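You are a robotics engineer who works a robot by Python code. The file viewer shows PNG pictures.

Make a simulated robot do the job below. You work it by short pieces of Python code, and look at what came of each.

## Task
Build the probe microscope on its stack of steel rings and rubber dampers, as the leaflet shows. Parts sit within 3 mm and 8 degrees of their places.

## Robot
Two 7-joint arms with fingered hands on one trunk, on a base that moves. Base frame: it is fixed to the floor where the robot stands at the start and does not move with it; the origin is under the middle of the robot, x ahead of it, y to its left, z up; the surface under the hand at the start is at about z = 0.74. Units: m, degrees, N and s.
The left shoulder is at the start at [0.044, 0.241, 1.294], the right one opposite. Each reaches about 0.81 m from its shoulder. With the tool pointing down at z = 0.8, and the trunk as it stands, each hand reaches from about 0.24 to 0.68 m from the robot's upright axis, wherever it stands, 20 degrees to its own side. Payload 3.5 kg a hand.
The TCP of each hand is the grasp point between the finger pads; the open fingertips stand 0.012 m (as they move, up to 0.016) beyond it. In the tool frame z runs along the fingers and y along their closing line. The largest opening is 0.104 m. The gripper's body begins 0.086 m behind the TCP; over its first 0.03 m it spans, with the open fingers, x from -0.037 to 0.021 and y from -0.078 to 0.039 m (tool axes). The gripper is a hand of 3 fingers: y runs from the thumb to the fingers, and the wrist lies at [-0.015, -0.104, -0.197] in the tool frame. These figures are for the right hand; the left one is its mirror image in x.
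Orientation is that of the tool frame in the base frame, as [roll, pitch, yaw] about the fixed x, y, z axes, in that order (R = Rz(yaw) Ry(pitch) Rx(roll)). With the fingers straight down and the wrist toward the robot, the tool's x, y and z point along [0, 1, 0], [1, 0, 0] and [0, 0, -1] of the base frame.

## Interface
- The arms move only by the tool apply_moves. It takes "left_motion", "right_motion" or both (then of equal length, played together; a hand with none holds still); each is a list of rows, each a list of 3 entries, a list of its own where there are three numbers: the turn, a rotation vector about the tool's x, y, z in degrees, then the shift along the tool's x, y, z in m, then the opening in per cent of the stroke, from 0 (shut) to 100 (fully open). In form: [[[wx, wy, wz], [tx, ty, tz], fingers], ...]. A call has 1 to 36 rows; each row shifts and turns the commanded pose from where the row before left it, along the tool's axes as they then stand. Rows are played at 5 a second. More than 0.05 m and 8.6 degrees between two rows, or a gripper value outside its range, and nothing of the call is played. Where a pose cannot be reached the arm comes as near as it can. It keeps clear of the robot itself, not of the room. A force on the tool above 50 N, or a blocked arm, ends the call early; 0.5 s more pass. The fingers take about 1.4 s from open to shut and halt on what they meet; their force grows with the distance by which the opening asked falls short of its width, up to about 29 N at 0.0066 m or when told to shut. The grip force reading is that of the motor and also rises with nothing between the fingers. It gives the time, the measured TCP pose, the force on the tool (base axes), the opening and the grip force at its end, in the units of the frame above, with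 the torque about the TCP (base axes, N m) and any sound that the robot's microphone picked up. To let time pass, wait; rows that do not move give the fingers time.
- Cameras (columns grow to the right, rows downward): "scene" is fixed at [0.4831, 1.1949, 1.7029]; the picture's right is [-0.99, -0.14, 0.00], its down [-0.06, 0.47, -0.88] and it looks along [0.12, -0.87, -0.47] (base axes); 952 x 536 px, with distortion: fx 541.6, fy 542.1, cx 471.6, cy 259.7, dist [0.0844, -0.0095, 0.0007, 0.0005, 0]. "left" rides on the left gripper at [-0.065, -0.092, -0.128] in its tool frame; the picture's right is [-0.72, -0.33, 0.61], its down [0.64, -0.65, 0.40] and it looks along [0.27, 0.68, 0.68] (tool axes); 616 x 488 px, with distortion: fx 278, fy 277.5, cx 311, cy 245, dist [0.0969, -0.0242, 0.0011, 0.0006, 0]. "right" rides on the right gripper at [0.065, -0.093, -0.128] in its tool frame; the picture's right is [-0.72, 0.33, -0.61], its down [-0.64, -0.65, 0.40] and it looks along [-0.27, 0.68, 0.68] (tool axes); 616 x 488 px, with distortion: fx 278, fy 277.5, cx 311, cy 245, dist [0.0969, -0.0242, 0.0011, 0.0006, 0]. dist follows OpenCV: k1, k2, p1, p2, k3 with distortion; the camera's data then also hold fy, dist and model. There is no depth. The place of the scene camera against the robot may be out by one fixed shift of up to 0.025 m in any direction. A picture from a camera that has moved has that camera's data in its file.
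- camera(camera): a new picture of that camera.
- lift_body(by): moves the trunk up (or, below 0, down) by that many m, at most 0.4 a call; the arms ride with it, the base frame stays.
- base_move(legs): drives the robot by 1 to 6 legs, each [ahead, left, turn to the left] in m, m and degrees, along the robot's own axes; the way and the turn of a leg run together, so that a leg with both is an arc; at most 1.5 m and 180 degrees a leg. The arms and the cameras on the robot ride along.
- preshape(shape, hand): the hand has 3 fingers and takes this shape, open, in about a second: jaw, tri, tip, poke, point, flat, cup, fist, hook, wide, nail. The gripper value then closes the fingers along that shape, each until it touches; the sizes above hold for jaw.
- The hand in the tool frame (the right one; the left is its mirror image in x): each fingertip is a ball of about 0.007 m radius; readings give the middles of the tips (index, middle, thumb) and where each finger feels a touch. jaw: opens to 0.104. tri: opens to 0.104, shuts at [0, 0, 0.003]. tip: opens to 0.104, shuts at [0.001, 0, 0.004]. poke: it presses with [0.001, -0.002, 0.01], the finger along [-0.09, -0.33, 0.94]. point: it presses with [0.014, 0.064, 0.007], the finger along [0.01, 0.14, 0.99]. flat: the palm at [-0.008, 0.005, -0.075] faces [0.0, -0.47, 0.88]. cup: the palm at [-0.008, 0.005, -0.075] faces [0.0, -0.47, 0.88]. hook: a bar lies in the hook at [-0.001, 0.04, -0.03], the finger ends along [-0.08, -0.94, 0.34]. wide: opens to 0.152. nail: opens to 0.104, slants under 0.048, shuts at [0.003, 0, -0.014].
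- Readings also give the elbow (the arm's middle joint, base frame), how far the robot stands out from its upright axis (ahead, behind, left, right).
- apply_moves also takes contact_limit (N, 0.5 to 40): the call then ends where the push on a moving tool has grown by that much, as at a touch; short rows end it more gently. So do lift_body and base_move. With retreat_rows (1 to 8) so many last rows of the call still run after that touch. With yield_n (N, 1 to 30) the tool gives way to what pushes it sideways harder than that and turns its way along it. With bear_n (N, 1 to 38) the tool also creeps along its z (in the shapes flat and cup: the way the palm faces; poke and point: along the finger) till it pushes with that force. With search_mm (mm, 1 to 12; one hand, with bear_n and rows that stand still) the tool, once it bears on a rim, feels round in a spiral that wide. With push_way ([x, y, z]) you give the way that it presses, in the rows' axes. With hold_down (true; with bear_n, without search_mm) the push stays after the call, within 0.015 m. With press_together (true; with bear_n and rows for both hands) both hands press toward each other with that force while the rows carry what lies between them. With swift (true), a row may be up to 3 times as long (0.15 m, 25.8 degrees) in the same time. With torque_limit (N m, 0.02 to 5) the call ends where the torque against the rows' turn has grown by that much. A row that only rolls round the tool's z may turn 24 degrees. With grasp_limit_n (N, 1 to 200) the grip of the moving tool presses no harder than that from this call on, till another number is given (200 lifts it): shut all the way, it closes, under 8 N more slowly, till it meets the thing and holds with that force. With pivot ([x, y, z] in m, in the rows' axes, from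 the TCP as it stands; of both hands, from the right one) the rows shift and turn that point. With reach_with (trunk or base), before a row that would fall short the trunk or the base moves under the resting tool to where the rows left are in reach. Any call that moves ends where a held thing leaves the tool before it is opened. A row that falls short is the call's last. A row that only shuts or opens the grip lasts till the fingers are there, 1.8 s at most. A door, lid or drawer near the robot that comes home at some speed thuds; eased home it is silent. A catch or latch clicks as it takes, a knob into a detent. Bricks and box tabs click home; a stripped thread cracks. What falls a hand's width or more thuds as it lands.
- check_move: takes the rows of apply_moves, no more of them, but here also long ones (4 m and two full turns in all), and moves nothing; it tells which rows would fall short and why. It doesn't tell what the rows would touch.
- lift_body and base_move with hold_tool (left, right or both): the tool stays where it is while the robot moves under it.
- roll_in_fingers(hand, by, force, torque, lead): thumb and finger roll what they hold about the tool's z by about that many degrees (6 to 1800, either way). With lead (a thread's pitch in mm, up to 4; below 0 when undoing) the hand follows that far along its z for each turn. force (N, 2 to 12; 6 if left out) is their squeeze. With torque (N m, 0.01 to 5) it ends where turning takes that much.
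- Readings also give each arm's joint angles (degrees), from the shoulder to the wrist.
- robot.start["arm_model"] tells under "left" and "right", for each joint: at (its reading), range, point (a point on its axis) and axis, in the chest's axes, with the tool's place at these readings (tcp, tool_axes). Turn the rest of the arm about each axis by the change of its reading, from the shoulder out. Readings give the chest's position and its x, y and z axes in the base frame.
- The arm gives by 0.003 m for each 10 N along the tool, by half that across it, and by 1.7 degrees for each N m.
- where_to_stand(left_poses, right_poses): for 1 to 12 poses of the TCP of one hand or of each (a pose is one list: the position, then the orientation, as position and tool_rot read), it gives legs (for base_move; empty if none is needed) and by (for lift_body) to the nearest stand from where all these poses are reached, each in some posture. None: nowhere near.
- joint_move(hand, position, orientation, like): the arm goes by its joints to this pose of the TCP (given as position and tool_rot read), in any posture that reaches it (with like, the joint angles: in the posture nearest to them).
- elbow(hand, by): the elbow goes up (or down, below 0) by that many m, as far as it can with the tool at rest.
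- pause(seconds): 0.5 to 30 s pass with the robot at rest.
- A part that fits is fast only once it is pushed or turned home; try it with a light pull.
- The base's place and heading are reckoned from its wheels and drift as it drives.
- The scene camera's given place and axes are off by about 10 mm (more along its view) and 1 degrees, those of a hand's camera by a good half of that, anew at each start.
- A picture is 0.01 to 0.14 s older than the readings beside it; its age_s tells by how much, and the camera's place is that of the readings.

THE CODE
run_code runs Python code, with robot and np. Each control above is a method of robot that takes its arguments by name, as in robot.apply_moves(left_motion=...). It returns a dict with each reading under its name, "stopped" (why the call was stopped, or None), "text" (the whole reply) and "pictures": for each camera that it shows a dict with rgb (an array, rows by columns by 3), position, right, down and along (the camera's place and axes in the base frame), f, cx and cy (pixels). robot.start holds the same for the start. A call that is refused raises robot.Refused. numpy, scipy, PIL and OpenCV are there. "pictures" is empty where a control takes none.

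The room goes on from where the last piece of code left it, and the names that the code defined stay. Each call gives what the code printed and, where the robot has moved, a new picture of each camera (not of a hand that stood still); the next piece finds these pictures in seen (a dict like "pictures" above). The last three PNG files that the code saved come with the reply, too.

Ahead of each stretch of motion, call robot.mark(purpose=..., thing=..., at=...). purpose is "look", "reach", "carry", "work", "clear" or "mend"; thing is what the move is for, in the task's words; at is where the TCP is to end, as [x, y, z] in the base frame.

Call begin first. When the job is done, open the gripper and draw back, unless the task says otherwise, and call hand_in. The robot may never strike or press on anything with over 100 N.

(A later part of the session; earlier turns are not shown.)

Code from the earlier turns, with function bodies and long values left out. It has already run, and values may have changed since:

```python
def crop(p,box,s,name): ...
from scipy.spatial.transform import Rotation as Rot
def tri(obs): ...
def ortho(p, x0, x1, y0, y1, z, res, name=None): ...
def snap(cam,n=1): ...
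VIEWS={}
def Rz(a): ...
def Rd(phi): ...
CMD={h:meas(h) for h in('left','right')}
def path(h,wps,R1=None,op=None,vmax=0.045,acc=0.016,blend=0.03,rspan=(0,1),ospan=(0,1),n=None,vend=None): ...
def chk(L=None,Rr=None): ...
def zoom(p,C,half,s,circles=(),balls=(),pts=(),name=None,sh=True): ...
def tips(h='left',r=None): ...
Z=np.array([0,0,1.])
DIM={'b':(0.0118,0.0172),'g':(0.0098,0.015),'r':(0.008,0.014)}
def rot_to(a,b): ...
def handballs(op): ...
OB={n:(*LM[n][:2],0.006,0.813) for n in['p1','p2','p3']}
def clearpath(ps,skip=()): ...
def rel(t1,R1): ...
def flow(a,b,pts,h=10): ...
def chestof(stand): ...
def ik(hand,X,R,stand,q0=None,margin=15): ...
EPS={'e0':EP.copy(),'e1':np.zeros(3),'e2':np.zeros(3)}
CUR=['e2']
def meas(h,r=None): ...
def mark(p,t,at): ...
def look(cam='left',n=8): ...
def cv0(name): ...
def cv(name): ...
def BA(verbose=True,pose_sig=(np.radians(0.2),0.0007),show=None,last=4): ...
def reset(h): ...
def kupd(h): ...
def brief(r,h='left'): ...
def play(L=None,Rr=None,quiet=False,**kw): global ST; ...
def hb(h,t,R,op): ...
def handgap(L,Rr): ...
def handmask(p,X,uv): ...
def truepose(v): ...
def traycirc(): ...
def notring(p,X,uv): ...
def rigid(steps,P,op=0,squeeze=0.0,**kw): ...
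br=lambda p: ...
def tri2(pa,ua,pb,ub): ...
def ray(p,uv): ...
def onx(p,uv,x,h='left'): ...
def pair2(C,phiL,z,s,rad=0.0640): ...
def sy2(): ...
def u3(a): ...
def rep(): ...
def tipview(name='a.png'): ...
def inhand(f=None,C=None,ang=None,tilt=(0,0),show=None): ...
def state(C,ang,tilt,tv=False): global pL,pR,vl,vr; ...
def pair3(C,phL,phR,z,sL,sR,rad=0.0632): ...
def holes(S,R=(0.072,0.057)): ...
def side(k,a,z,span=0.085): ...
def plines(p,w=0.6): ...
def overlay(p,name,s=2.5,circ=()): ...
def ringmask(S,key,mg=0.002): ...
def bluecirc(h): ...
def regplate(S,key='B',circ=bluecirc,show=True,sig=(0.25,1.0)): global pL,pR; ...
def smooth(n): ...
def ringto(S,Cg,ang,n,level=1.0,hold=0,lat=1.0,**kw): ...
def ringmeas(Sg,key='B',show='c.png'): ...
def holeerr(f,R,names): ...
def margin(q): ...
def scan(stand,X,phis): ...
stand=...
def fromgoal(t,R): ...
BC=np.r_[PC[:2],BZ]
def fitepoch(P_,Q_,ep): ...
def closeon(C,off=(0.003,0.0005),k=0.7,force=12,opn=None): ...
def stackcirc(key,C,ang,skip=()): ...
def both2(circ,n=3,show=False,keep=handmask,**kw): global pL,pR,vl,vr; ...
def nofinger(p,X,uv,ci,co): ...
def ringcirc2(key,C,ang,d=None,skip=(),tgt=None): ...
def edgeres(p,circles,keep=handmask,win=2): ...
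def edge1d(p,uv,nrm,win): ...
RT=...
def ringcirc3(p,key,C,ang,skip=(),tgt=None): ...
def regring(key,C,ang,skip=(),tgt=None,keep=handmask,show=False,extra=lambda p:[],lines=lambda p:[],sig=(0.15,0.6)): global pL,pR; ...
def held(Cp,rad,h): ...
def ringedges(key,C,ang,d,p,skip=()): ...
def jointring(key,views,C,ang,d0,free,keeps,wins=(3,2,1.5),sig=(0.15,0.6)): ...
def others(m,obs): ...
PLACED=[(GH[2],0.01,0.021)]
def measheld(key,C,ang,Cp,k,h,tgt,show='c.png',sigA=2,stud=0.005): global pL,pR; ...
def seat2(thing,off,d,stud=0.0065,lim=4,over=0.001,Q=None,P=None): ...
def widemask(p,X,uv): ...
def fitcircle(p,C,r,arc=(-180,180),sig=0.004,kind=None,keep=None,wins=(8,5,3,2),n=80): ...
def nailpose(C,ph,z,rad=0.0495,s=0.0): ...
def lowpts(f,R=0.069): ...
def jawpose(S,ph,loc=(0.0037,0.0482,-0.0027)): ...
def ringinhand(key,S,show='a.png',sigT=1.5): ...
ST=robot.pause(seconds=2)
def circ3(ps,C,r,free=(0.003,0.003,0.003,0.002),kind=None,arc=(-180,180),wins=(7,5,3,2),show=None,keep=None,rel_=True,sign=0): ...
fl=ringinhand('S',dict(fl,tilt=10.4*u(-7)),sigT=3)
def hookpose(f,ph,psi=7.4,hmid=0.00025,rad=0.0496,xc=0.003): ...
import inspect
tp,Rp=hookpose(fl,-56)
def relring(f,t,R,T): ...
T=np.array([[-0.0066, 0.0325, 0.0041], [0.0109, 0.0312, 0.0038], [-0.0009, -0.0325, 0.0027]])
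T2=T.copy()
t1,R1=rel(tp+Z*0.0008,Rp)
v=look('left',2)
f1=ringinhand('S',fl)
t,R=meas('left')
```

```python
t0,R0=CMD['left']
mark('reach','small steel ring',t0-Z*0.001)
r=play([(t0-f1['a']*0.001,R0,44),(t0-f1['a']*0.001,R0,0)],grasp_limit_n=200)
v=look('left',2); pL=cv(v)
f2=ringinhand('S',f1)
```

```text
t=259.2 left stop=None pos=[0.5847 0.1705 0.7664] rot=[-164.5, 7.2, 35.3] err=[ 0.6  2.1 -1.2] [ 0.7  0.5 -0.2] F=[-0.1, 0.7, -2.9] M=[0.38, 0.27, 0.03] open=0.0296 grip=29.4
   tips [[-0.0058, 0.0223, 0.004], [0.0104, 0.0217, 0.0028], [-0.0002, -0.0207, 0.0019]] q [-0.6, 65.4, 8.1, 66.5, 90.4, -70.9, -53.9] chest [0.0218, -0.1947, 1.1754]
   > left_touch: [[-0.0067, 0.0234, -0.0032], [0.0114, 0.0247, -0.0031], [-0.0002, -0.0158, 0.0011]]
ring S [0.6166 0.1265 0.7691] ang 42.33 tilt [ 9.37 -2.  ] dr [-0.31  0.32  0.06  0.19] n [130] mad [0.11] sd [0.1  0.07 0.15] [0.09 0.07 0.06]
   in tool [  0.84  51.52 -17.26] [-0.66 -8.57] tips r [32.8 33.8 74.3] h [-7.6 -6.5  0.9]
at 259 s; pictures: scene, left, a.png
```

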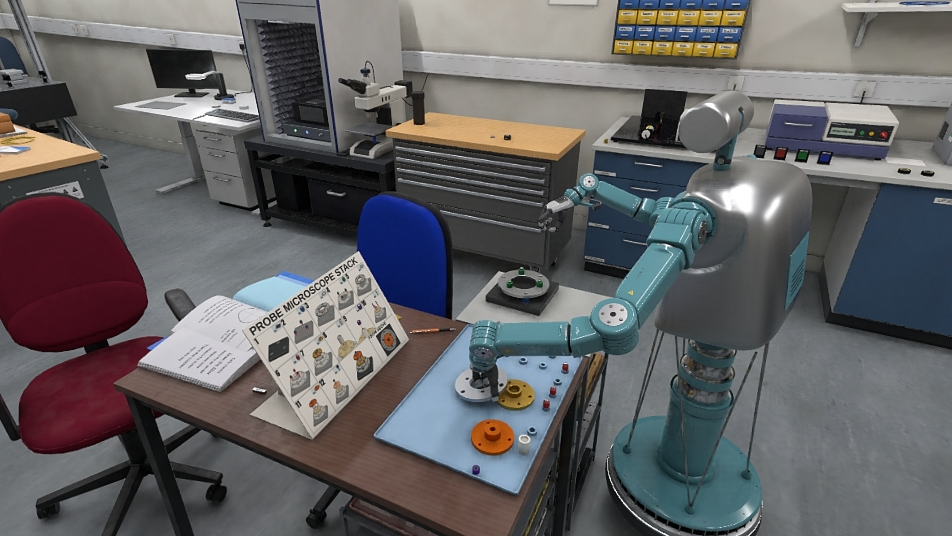

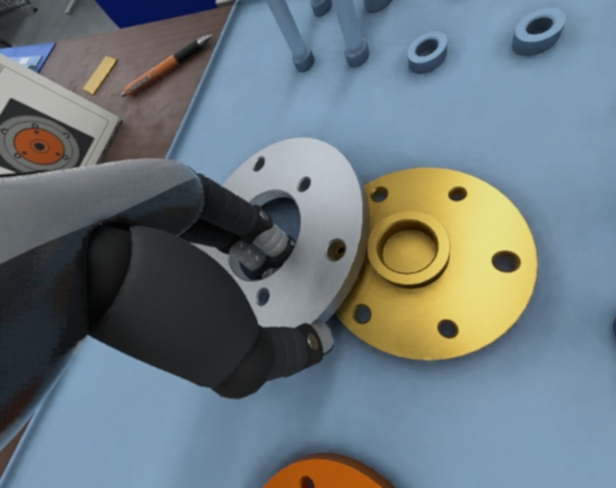

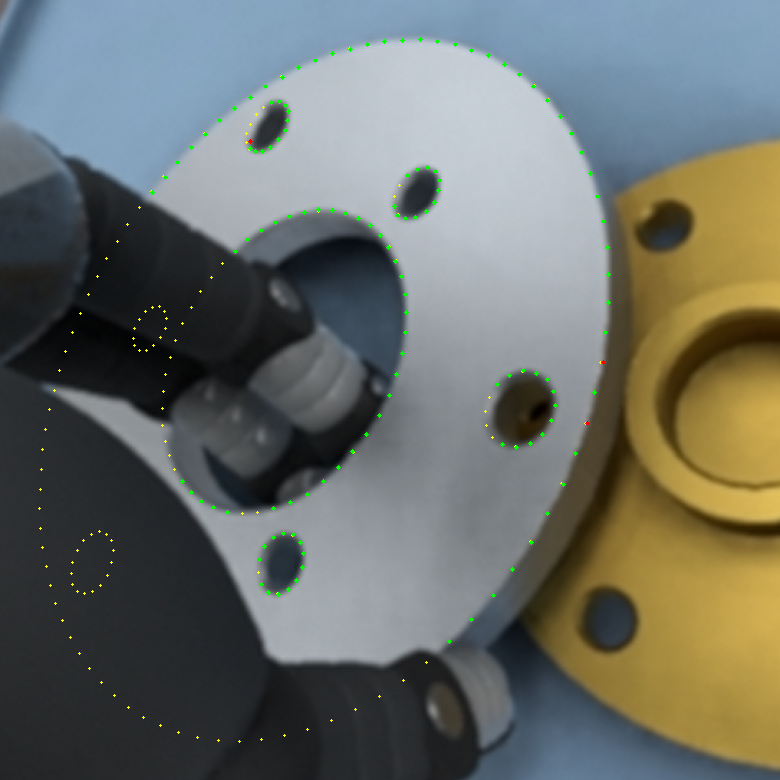

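```python
pA=pL
r=robot.pause(seconds=1.0); ST.update(r) if isinstance(ST,dict) else None
print(r['left_force'],r['left_moment'],r['left_touch'],r['left_fingertips'],r['left_opening'])
v=look('left',2); pL=cv(v)
f3=ringinhand('S',f2)
print(flow(pA,pL,[(260,163),(304,184),(336,249),(263,297),(506,260),(457,193)]))
zoom(pL,tips('left')[2],0.03,8,name='b.png') if False else None
crop(pL,(270,280,370,380),8,'b.png')
```

```text
[-0.4, 0.8, -2.9] [0.39, 0.26, 0.0] [[-0.0062, 0.0225, -0.0031], [0.011, 0.0241, -0.0027], [-0.0003, -0.0158, 0.0012]] [[-0.0058, 0.0223, 0.004], [0.0104, 0.0217, 0.0028], [-0.0002, -0.0207, 0.0019]] 0.0296
ring S [0.617  0.1266 0.7695] ang 42.39 tilt [ 9.39 -1.95] dr [-0.29  0.31  0.04  0.2 ] n [130] mad [0.1] sd [0.1  0.07 0.16] [0.09 0.07 0.06]
   in tool [  0.97  51.5  -17.2 ] [-0.61 -8.5 ] tips r [32.8 33.7 74.3] h [-7.6 -6.5  0.8]
[[-0.2203  0.0748  0.9992]
 [-0.2229 -0.0266  0.9989]
 [ 0.2411  0.131   0.9738]
 [ 0.0106  0.0838  0.9996]
 [ 0.5562  0.0502  0.9985]
 [ 0.5753  0.1119  0.9982]]
at 260 s; pictures: scene, a.png, b.png
```

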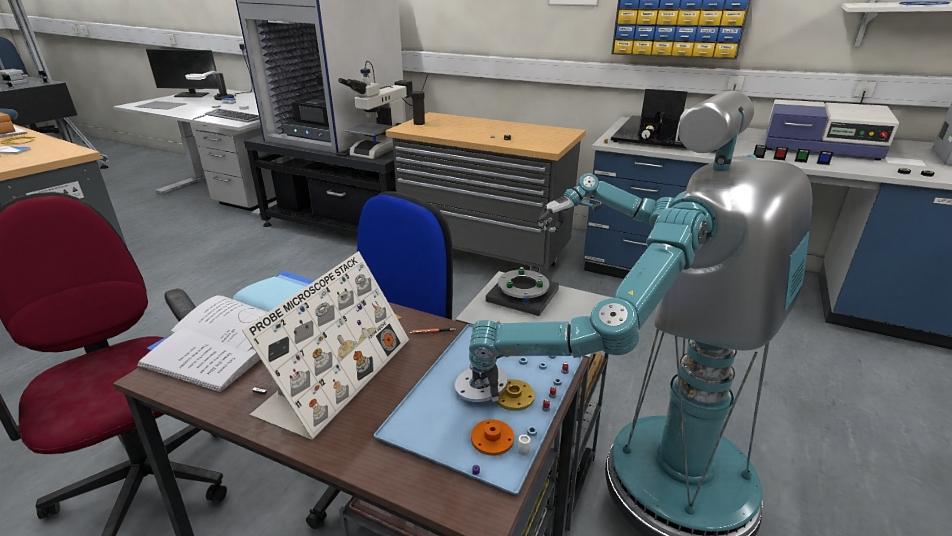

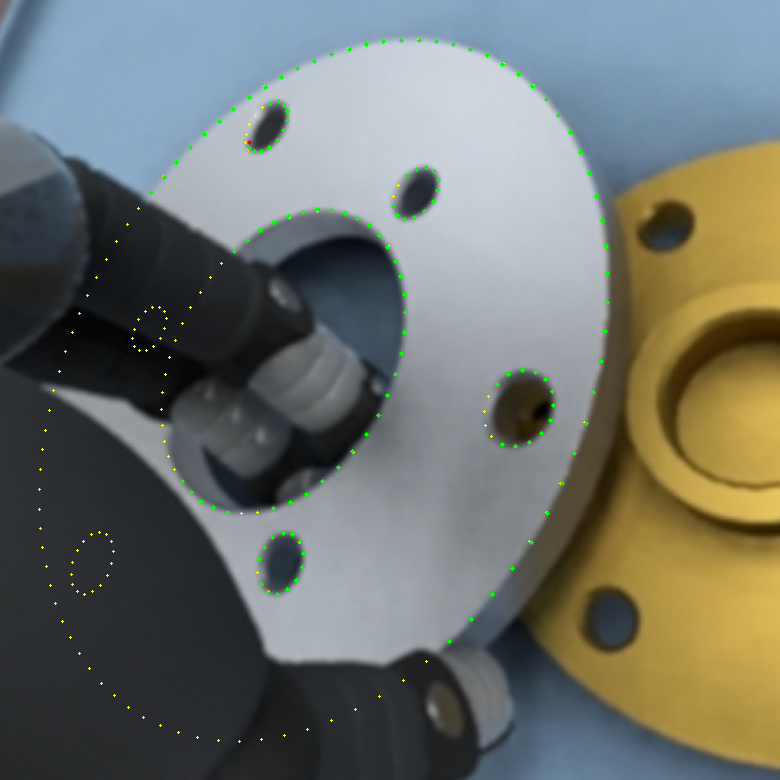

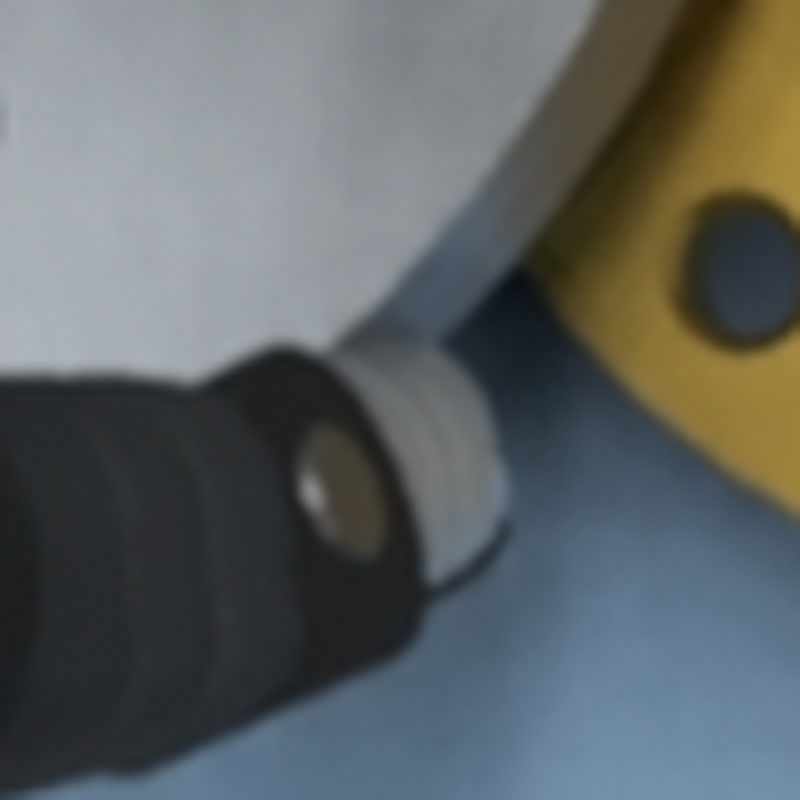

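```python
t0,R0=CMD['left']
mark('carry','small steel ring',t0+Z*0.006)
pA=pL
r=play([(t0+Z*0.003,R0,0),(t0+Z*0.006,R0,0)])
v=look('left',2); pL=cv(v)
f3=ringinhand('S',dict(f3,C=f3['C']+Z*0.005))
print(flow(pA,pL,[(260,163),(304,184),(263,297)]))
```

```text
t=261.8 left stop=None pos=[0.5831 0.1686 0.7743] rot=[-165.4, 7.3, 35.3] err=[-1.2 -0.3  1. ] [-0.2  0.  -0.1] F=[0.0, -0.8, -9.3] M=[0.41, 0.3, 0.0] open=0.0296 grip=29.4
   tips [[-0.0058, 0.0223, 0.004], [0.0104, 0.0217, 0.0028], [-0.0002, -0.0207, 0.0019]] q [-2.9, 65.7, 10.6, 67.8, 91.4, -71.0, -53.8] chest [0.0217, -0.1946, 1.1754]
   > left_touch: [[-0.0078, 0.0224, -0.0031], [0.0104, 0.0238, -0.0031], [-0.0003, -0.016, 0.0015]]
ring S [0.6156 0.1253 0.777 ] ang 42.25 tilt [ 8.83 -1.17] dr [-0.3   0.3   0.08  0.19] n [131] mad [0.11] sd [0.1  0.08 0.15] [0.09 0.06 0.06]
   in tool [  1.75  51.6  -16.5 ] [-0.73 -8.64] tips r [33.  33.6 74.3] h [-6.7 -5.7  1.7]
[[-0.0272 -0.199   0.9984]
 [ 0.0046 -0.1118  0.9992]
 [-0.0917 -0.082   0.9984]]
at 262 s; pictures: scene, left, a.png
```

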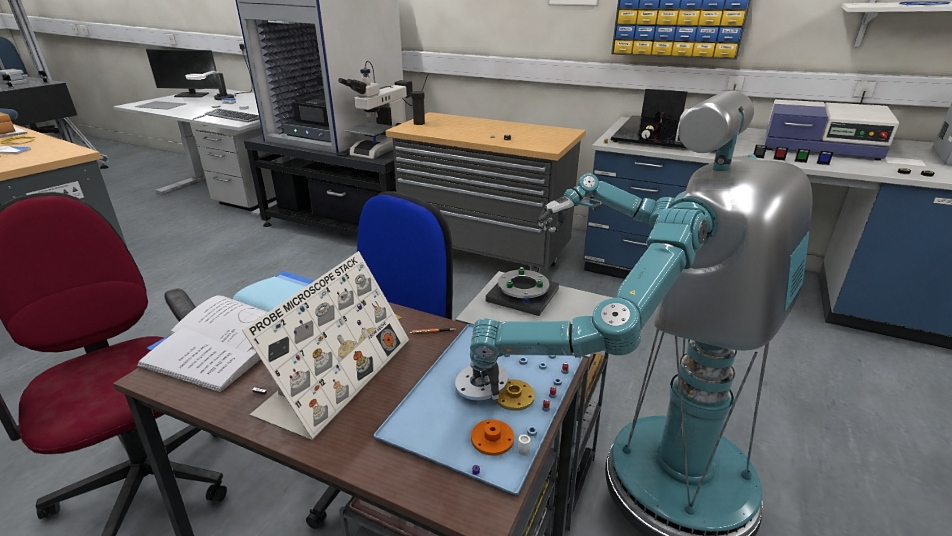

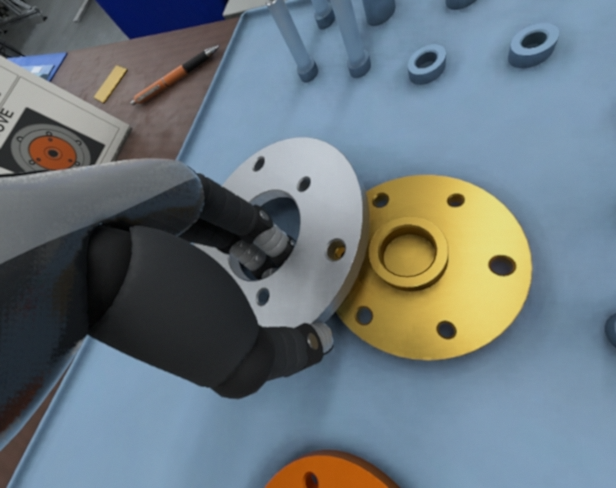

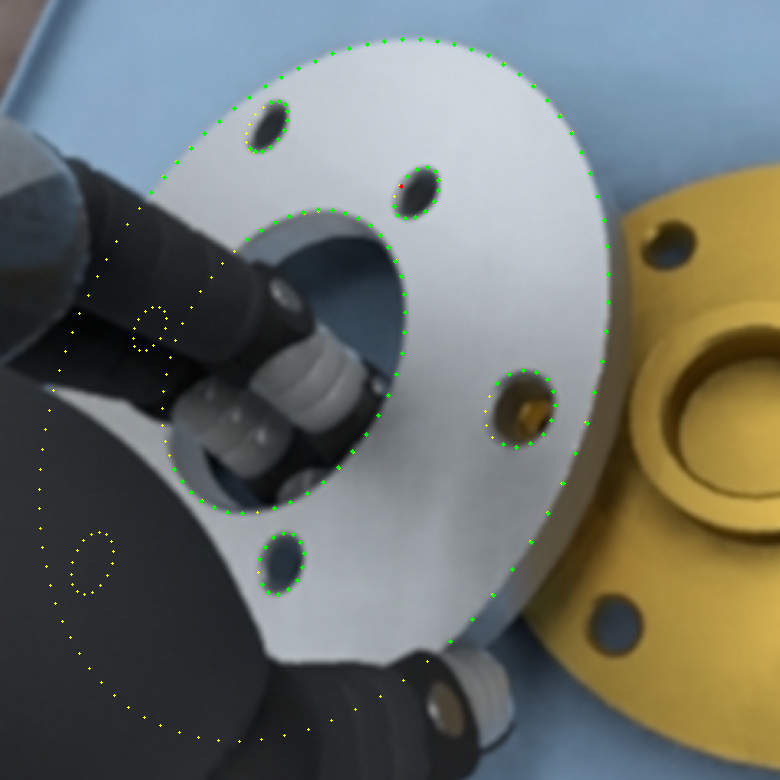

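```python
t,R=meas('left')
locS=R.T@(f3['C']-t); RlS=R.T@f3['R']
print(locS, np.allclose(f3['R'],rot_to(Z,f3['a'])@Rz(f3['ang']),atol=2e-3))
Ct=np.r_[BC[:2],0.8316]
R1=Rz(40.7)@RlS.T; t1=Ct-R1@locS
t1,R1=rel(t1,R1)
t0,R0=CMD['left']
zf=0.868
ps=path('left',[np.r_[t0[:2]+[0.002,-0.004],zf],np.r_[t1[:2]+[0.002,0.012],zf],t1],R1,0,vmax=0.045,acc=0.012,blend=0.035,rspan=(0.0,0.5))
print(len(ps),t1)
for p,Q,o in ps:
    C=p+Q@locS; Rr_=Q@RlS
    P=C+np.array([Rr_@np.r_[rr*np.cos(a),rr*np.sin(a),-0.01] for rr in (0.035,0.05,0.069) for a in np.linspace(0,2*np.pi,72)])
    best=min((np.where(np.hypot(P[:,0]-x,P[:,1]-y)<rr+0.012,P[:,2]-z,1).min(),n) for n,(x,y,rr,z) in OB.items() if n!='S')
    print(C.round(3),round(best[0],3),best[1])
print(clearpath(ps,skip=['S']))
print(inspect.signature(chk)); print(chk(ps))
```

```text
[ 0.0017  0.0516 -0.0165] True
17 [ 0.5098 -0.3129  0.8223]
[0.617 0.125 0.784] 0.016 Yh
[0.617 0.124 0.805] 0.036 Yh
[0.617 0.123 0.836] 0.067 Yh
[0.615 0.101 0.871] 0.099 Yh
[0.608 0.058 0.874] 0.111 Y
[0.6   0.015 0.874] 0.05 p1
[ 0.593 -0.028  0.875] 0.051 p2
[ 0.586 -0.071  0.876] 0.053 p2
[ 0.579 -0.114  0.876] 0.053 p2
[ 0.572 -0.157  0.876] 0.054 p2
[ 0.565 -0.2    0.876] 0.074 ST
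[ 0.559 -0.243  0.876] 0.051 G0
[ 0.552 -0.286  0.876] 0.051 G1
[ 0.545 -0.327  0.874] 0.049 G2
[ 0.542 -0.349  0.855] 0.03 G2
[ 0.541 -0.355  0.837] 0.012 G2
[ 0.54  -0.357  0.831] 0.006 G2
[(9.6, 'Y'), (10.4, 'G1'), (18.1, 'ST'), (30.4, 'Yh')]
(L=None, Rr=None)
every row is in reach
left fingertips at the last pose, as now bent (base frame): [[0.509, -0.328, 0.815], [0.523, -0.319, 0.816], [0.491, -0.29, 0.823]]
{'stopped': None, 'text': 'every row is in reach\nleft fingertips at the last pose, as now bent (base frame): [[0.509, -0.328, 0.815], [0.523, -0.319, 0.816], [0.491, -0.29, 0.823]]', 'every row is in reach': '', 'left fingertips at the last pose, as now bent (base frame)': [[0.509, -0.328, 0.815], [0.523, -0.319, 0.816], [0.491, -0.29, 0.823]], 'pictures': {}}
at 262 s; pictures: scene
```

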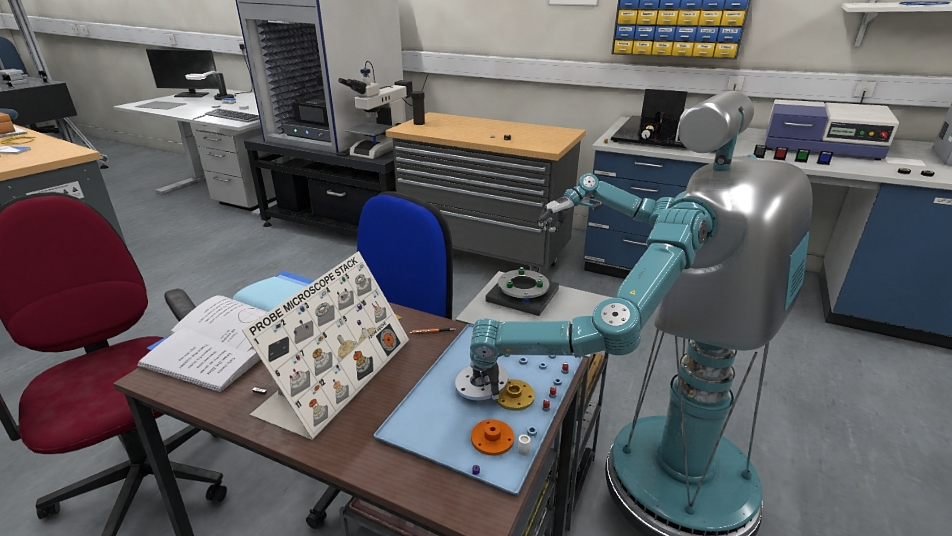

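```python
pA=pL
mark('carry','small steel ring',t1)
r=play(ps)
vl=look('left',2); vr=look('right',2); pL=cv(vl); pR=cv(vr)
print(flow(pA,pL,[(260,163),(304,184),(263,297)]))
t,R=meas('left')
Rs=R@RlS; a=Rs[:,2]
fS=dict(C=t+R@locS,ang=40.7,tilt=np.degrees(a[:2]),a=a,R=Rs)
fS=ringinhand('S',fS)
crop(pR,(100,80,520,420),2.2,'b.png')
```

```text
t=265.9 left stop=stopped in row 17 (left hand): the held thing left the tool; the commanded pose is now the measured one pos=[ 0.5087 -0.3116  0.8318] rot=[-172.3, 0.6, 33.4] err=[-1.1  1.2  9.5] [-0.9 -0.6  0. ] F=[-1.1, 1.3, -0.4] M=[-0.13, -0.06, -0.01] open=0.0048 grip=29.1
   tips [[-0.0052, 0.0003, 0.0014], [0.0114, 0.0049, 0.0019], [0.001, 0.0025, -0.0031]] q [46.1, 28.7, -41.3, 100.7, 38.5, -81.1, 17.3] chest [0.0196, -0.1947, 1.1752]
   > left_touch: [-, -, [-0.0031, -0.0172, -0.0586]]
[[    nan     nan  0.    ]
 [    nan     nan  0.    ]
 [-1.7297 -2.7176  0.455 ]]
ring S [ 0.5368 -0.3508  0.8403] ang 44.35 tilt [-0.59  3.09] dr [-0.04  0.11  0.    0.06] n [15] mad [0.24] sd [0.73 0.84 0.93] [0.76 0.38 0.64]
   in tool [  2.36  46.55 -14.94] [  0.58 -10.55] tips r [49.  45.  45.5] h [1.4 0.2 5.5]
at 266 s; pictures: scene, left, a.png, b.png
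```

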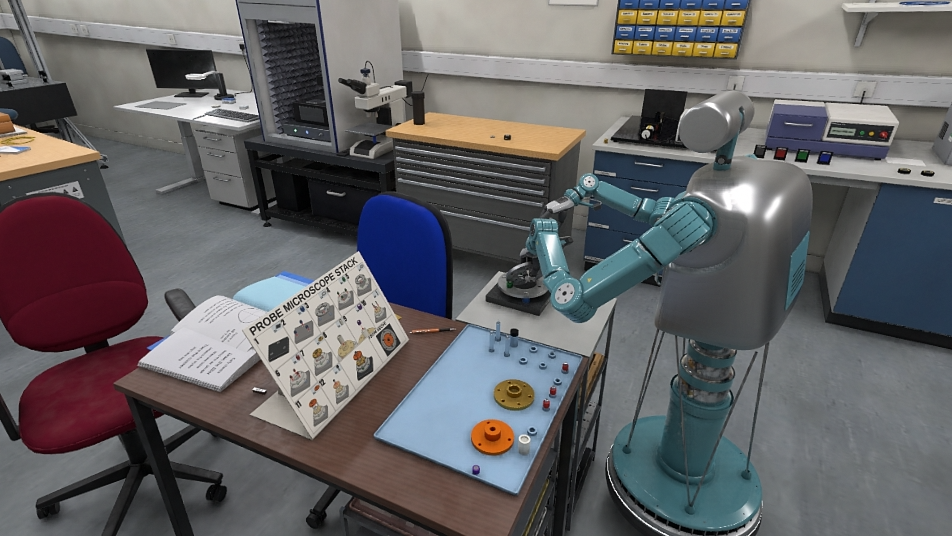

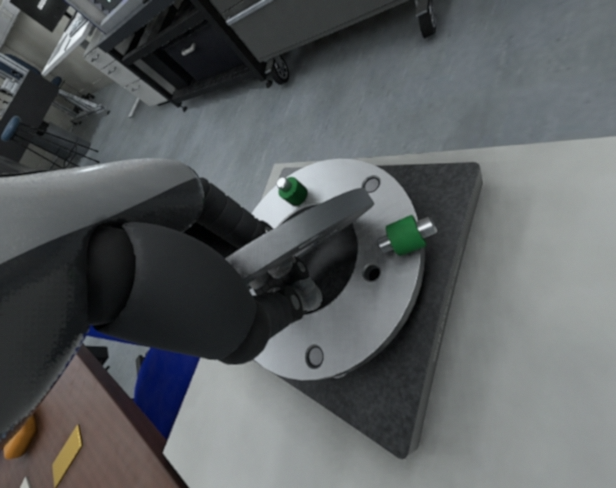

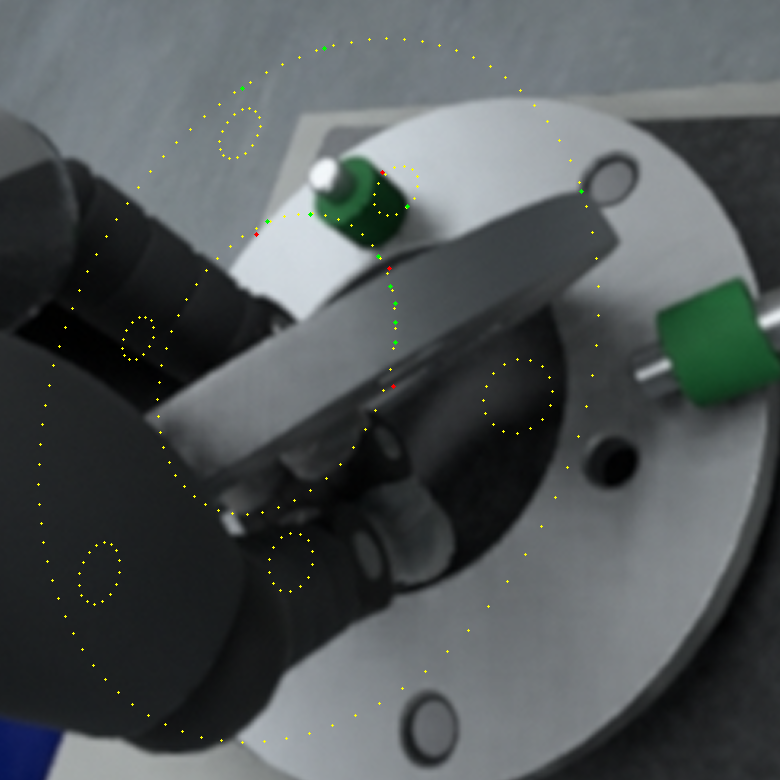

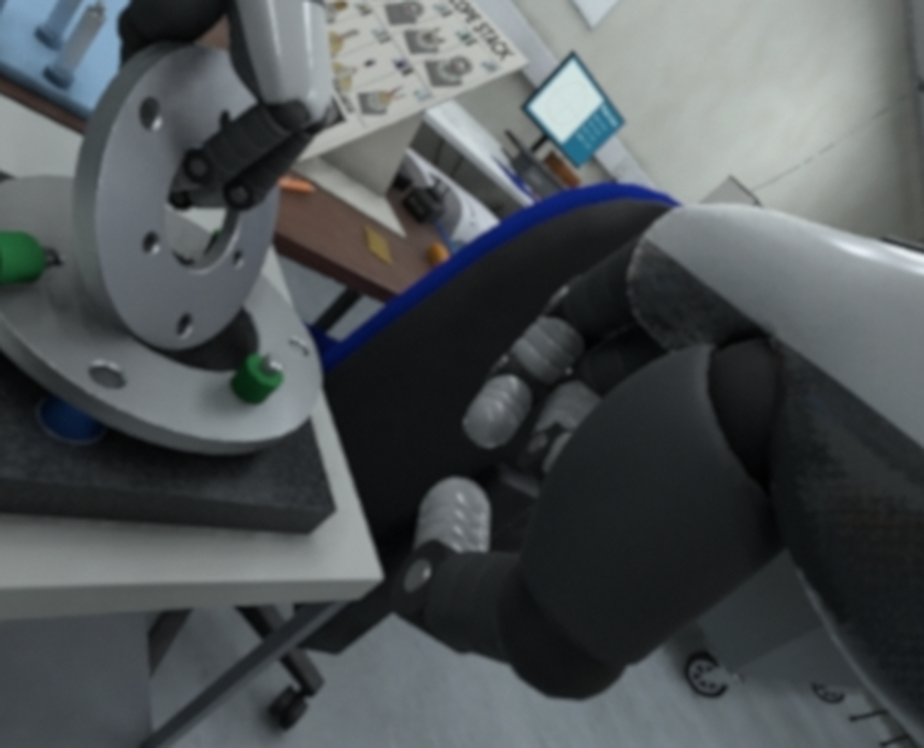

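```python
print(r['text'])
vl=look('left',2); vr=look('right',2); pL=cv(vl); pR=cv(vr)
crop(pL,(190,120,500,460),3,'a.png')
crop(pR,(0,40,300,380),3,'b.png')
pS=snap('scene',3)
crop(pS,(460,220,620,340),6,'c.png')
```

```text
time_s: 265.9
left_position: [0.5021, -0.3067, 0.8318]
left_tool_rot: [-172.3, 0.6, 33.4]
left_force: [-1.1, 1.3, -0.4]
left_moment: [-0.13, -0.06, -0.01]
left_opening: 0.0048
left_finger_force: 29.1
left_shape: jaw
left_fingertips: [[-0.0052, 0.0003, 0.0014], [0.0114, 0.0049, 0.0019], [0.001, 0.0025, -0.0031]]
left_touch: [-, -, [-0.0031, -0.0172, -0.0586]]
left_joint angles: [46.1, 28.7, -41.3, 100.7, 38.5, -81.1, 17.3]
left_elbow: [0.3837, 0.0224, 0.9683]
right_position: [0.4705, -0.5246, 0.8997]
right_tool_rot: [156.1, -0.1, 126.6]
right_force: [0.6, -0.8, -0.1]
right_moment: [-0.03, 0.01, 0.03]
right_opening: 0.0142
right_finger_force: 0.0
right_shape: nail
right_fingertips: [[0.0027, 0.0147, -0.0133], [-0.0086, -0.0029, -0.0466], [0.0033, -0.016, -0.0143]]
right_joint angles: [51.1, 13.4, -23.4, 73.8, 71.7, -66.8, -49.8]
right_elbow: [0.0782, -0.5741, 0.9707]
left joints allow a turn about the tool's z of: [100.0, -70.0]
trunk travel left (down, up): [-0.27, 0.485]
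robot x, y, heading: [-0.0255, -0.1684, -30.3]
stands out: [0.64, 0.24, 0.444, 0.367]
chest position: [0.0196, -0.1947, 1.1752]
chest axes: [[0.8527, -0.4995, -0.1529], [0.5054, 0.8629, 0.0], [0.1319, -0.0772, 0.9882]]
stopped in row 17 (left hand): the held thing left the tool; the commanded pose is now the measured one
at 266 s; pictures: a.png, b.png, c.png
```

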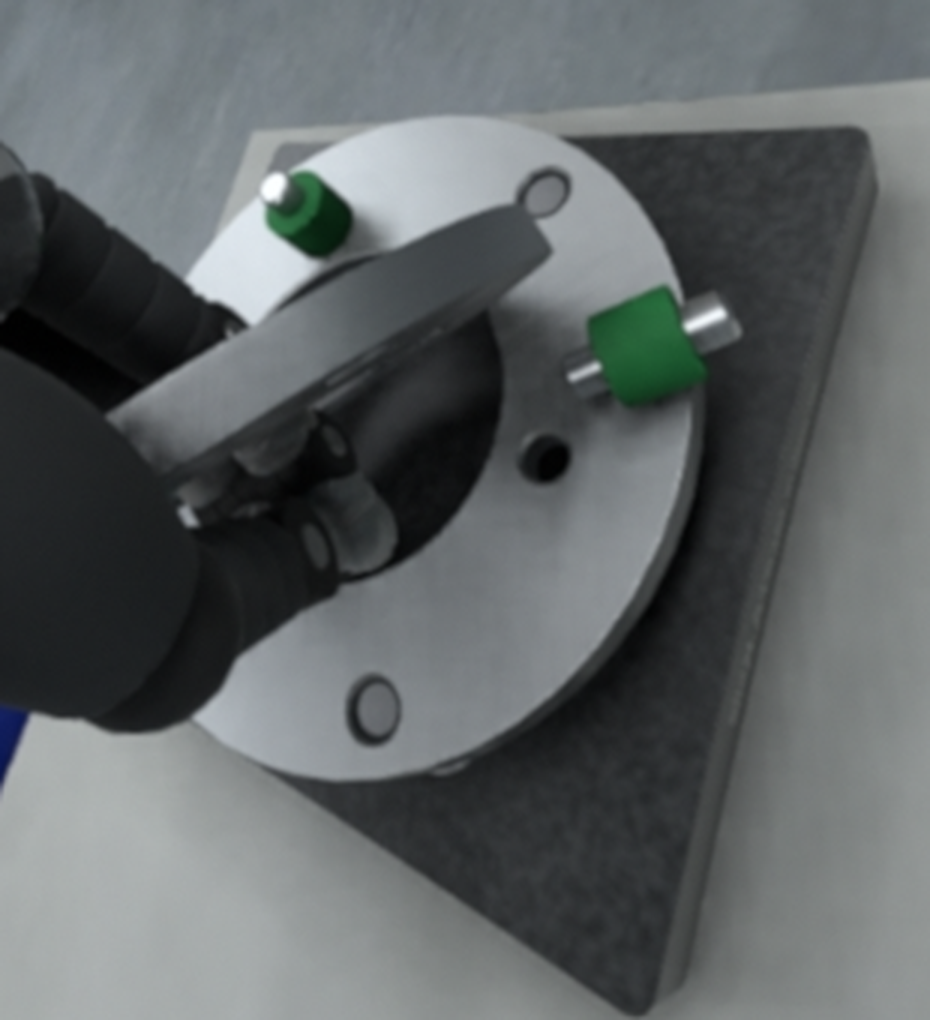

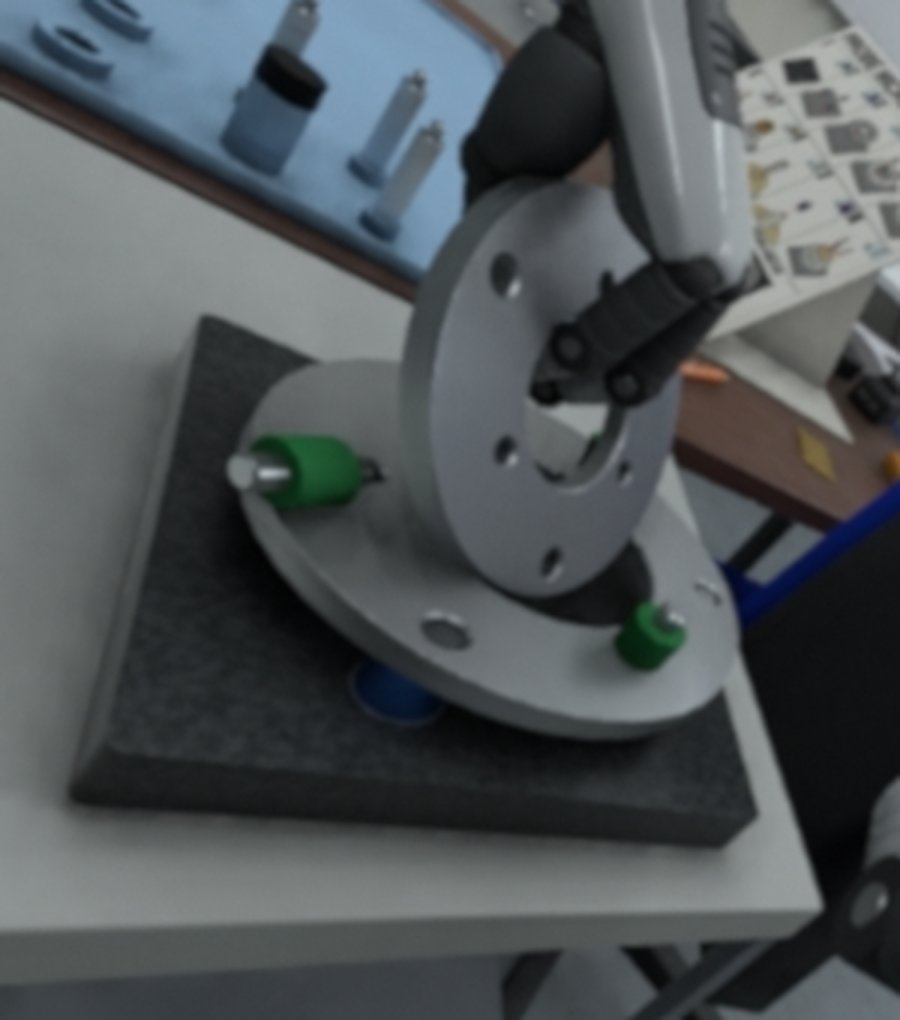

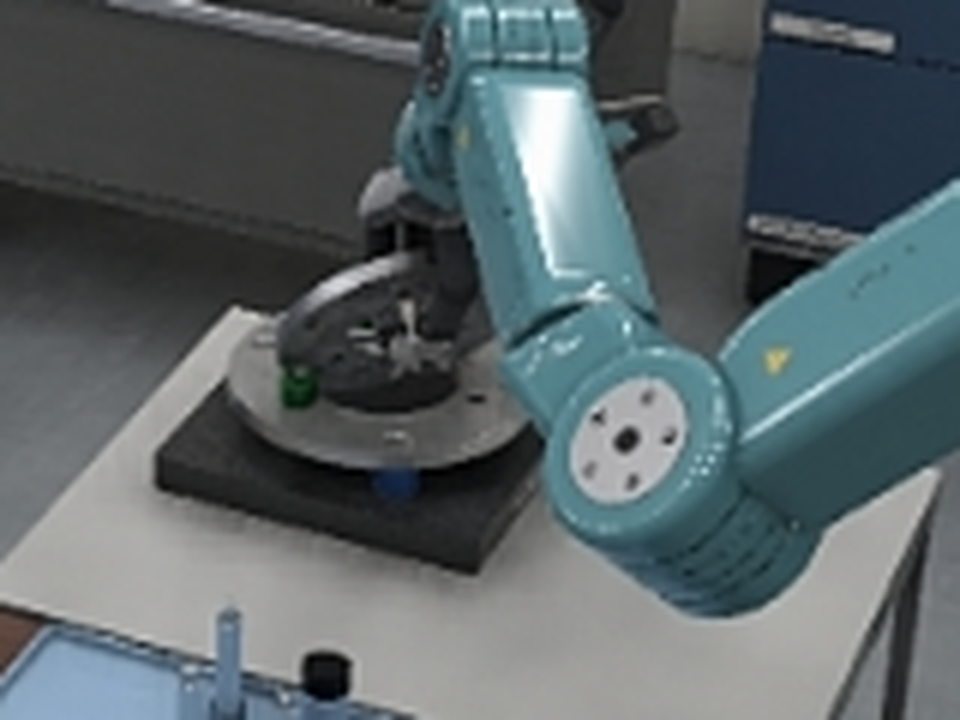

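```python
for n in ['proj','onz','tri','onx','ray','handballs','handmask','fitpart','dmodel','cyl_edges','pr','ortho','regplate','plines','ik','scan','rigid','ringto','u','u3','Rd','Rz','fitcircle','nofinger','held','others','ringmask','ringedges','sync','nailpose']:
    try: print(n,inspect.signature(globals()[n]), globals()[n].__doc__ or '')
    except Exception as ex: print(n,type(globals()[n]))
print(handballs(0.03*1000/1.04) if True else '')
print(plines if not callable(plines) else plines())
print(DIM,RT,PLACED if len(str(PLACED))<1500 else len(PLACED))
print(list(VIEWS.keys())[-14:])
```

```text
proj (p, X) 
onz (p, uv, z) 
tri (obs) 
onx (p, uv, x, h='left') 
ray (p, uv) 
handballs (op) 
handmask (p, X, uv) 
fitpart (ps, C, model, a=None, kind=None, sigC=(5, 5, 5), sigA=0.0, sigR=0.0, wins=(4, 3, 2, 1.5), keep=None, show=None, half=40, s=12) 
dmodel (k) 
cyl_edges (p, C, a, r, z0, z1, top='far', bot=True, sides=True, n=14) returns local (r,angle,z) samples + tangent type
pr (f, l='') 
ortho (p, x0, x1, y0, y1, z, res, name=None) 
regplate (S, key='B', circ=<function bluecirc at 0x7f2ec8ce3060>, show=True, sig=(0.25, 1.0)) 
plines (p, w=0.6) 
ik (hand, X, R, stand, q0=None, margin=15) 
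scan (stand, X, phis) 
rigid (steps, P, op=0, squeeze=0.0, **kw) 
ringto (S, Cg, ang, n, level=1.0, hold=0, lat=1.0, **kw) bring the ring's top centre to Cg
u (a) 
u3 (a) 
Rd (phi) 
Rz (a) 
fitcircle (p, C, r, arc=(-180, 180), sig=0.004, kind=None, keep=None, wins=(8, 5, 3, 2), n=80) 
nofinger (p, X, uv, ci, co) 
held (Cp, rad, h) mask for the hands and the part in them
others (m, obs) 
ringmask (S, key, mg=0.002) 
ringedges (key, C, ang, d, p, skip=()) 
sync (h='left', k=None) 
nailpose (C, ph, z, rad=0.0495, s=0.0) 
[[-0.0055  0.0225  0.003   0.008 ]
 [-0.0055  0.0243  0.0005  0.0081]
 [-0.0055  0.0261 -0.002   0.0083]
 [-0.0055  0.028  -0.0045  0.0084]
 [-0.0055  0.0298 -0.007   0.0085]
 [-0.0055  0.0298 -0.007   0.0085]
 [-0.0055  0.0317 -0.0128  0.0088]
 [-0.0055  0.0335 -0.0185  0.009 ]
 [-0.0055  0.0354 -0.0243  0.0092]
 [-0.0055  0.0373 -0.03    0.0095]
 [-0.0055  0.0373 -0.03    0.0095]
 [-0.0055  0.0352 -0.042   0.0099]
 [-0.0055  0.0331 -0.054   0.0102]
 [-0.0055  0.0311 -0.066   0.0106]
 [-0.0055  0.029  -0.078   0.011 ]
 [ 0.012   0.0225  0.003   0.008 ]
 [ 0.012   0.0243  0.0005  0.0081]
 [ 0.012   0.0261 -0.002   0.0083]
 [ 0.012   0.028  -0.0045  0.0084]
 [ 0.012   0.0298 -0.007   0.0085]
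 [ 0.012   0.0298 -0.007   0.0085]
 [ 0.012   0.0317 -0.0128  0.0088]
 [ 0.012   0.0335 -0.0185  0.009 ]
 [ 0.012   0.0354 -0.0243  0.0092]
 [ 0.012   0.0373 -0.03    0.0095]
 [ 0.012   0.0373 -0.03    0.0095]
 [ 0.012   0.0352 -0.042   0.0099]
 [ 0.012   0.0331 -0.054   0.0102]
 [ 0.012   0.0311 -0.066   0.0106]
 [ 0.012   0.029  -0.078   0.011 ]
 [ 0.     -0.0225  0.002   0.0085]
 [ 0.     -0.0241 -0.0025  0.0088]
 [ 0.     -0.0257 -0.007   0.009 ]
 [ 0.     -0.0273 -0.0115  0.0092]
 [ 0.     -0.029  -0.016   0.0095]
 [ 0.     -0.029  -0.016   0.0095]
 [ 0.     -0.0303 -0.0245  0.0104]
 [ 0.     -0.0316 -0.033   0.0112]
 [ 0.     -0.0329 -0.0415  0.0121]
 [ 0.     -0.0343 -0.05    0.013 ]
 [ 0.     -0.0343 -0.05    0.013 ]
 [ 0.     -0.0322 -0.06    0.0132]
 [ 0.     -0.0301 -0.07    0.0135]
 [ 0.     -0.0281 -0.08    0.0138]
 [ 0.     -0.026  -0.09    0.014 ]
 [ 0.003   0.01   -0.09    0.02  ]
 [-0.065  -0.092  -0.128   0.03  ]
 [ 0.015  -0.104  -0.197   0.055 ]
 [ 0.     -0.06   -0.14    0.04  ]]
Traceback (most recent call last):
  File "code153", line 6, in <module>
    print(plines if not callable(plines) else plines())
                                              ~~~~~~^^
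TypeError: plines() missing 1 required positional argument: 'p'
at 266 s; pictures: none, as the robot has not moved
```

```python
vM,vMr=vl,vr
print(vl,vr,list(VIEWS.keys())[-14:])
print(DIM,RT)
t,R=meas('left')
def totool(X): return (np.array(X)-t)@R
def onplane(p,uv,P0,n):
    d=ray(p,uv); o=p['position']; d=d[1] if isinstance(d,tuple) else d
    return o+d*((P0-o)@n)/(d@n)
print(ray(pL,(300,200)))
# finger joints of the left hand from the right camera
for nm,uv,x in [('idxPIP?',(690/3,40+270/3),-0.010),('idxDIP',(568/3,40+345/3),-0.014),('idx tipjoint',(545/3,40+393/3),-0.013),('midDIP',(625/3,40+385/3),0.003),('midPIP',(735/3,40+280/3),0.008)]:
    print(nm,totool(onplane(pR,uv,t+R[:,0]*x,R[:,0])).round(4))
print('camR in left tool',totool(pR['position']).round(3))
# damper ends
A=tri([(pL,(190+578/3,120+377/3)),(pR,(380/3,40+470/3))]); B=tri([(pL,(190+727/3,120+313/3)),(pR,(243/3,40+472/3))])
print(A,B)
crop(pR,(130,40,280,260),6,'a.png')
```

```text
left130 right131 ['left118', 'left119', 'left120', 'left121', 'left122', 'left123', 'left124', 'left125', 'left126', 'left127', 'left128', 'right129', 'left130', 'right131']
{'b': (0.0118, 0.0172), 'g': (0.0099, 0.0144), 'r': (0.0079, 0.012)} {'B': {'ro': np.float64(0.08564341293812594), 'ri': np.float64(0.04362193505083392), 'ho': np.float64(0.006107872203642217), 'hi': np.float64(0.005008191575760328), 'c': 0.0008, 'Ro': np.float64(0.07217521315027056), 'Ri': np.float64(0.05700389513526965), 'e_on': np.float64(-0.0005482501401949123), 'e_f': np.float64(-0.00037839075960969355)}, 'S': {'ro': 0.069, 'ri': 0.0295, 'ho': 0.0054, 'hi': 0.0044, 'c': 0.0008}, 'Y': {'ro': 0.052, 'ri': None, 'ho': 0.0044, 'hi': 0.0034, 'c': 0.0008}}
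[[ 0.5373 -0.4941 -0.6835]]
idxPIP? [[-0.01    0.0305 -0.0794]]
idxDIP [[-0.014   0.023  -0.0334]]
idx tipjoint [[-0.013   0.0282 -0.0152]]
midDIP [[ 0.003   0.0396 -0.0314]]
midPIP [[ 0.008   0.0379 -0.084 ]]
camR in left tool [-0.287  0.088 -0.161]
(array([ 0.4763, -0.3508,  0.8036]), [array([-4.9, -1.3]), array([-4.2, -0.3])]) (array([ 0.4454, -0.3585,  0.8019]), [array([0.3, 0.1]), array([0.3, 0. ])])
at 266 s; pictures: a.png
```

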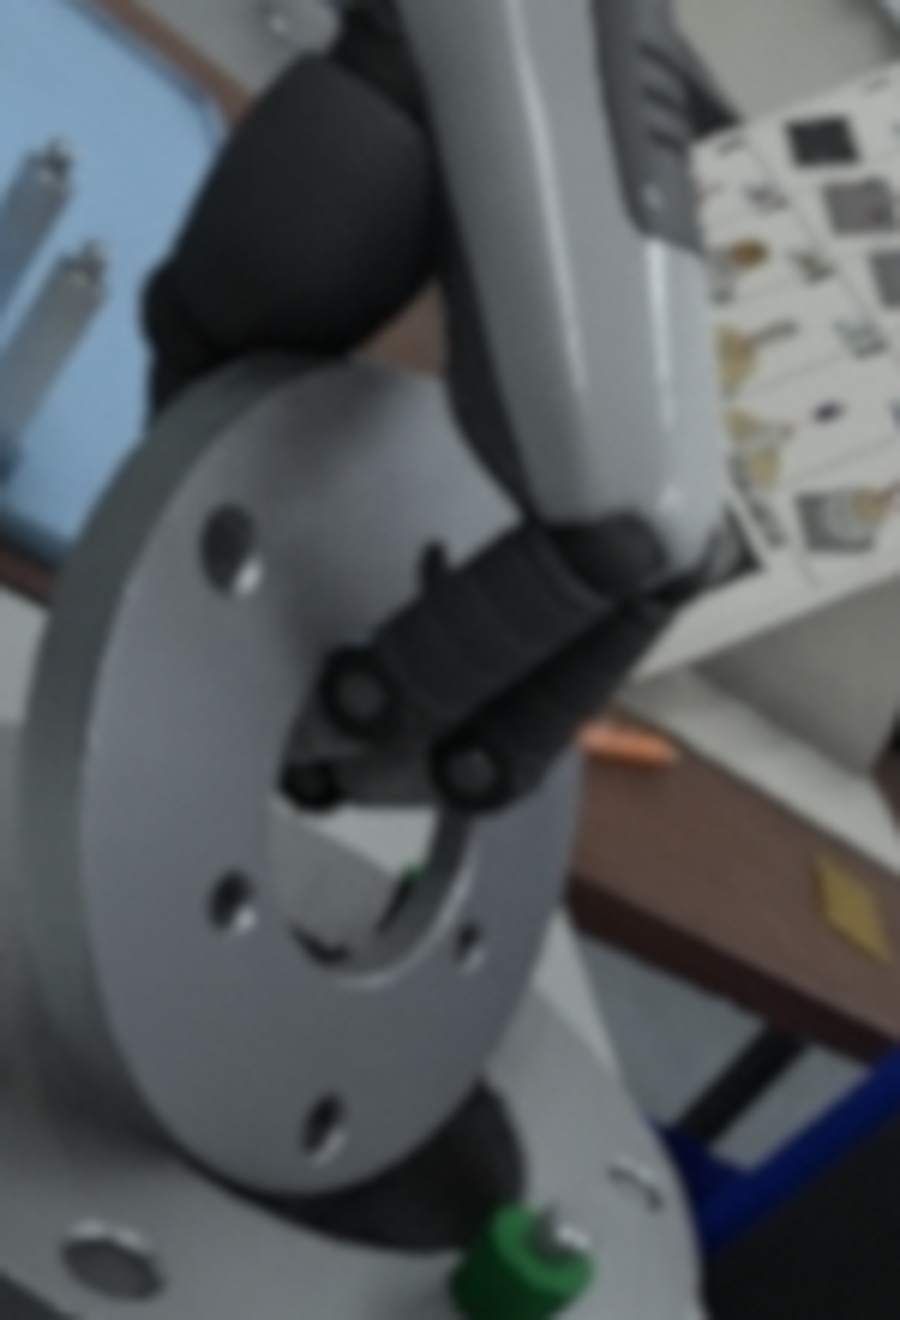

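```python
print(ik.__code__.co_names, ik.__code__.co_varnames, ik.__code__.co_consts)
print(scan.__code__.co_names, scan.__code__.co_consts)
am=robot.start['arm_model']['left']
print(am if len(str(am))<2500 else str(am)[:2500])
print(EPS,CUR)
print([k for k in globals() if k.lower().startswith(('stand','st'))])
print(DIM,RT['B'])
```

```text
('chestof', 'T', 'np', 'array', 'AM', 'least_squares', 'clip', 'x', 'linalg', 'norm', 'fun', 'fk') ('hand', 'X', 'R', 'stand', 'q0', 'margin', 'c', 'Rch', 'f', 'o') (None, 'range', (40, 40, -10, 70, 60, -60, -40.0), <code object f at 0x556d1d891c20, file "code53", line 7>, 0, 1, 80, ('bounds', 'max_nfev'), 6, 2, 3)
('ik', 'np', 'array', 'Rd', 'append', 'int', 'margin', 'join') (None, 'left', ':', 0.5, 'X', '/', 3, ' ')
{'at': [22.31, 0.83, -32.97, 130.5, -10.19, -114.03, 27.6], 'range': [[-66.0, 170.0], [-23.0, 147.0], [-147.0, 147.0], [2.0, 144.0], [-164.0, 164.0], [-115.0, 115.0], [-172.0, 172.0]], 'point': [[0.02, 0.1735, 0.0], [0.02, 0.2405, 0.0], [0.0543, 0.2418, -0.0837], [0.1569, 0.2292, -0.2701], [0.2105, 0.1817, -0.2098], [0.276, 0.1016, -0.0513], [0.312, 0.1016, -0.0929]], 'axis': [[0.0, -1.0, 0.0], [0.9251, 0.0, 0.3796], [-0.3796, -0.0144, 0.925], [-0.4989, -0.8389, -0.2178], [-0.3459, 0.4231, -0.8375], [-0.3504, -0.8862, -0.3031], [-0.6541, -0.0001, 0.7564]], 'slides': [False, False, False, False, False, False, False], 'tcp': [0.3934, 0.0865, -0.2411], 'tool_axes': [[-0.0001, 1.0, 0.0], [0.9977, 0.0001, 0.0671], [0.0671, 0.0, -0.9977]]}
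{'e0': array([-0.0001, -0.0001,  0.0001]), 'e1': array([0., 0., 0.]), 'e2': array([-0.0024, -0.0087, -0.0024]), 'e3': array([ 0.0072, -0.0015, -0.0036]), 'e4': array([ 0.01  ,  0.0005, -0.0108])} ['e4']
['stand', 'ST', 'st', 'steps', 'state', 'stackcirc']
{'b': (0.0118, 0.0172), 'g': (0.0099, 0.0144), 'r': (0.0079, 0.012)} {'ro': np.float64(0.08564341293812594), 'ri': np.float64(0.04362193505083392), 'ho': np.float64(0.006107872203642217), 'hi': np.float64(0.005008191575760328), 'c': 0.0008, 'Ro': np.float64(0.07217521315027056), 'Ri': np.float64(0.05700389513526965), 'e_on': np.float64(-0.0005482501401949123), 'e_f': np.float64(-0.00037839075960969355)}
at 266 s; pictures: none, as the robot has not moved
```

```python
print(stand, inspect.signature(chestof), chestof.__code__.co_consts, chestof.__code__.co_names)
STD=(-0.019,-0.167,-30.7,-0.12)
def Rt(phi,tau,roll=0): return Rd(phi)@Rot.from_euler('x',tau,degrees=True).as_matrix()@Rot.from_euler('y',roll,degrees=True).as_matrix()
print(Rt(-57,8).round(3), R.round(3))
o=ik('left',t,R,STD,np.array(ST['left_joint angles'])); print(o)
ortho(pL,0.2,0.75,-0.6,-0.1,0.7446,0.0006,'a.png')
ortho(pR,0.2,0.75,-0.6,-0.1,0.7446,0.0006,'b.png')
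```

```text
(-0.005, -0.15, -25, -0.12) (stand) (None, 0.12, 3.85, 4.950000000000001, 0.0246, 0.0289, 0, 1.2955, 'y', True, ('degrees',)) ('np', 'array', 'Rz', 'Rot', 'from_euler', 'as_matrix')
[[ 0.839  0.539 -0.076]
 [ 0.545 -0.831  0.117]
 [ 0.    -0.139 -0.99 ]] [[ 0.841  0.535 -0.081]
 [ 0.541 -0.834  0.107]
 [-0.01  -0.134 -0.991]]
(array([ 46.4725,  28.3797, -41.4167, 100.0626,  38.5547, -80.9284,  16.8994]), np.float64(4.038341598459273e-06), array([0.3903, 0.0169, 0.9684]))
at 266 s; pictures: a.png, b.png
```

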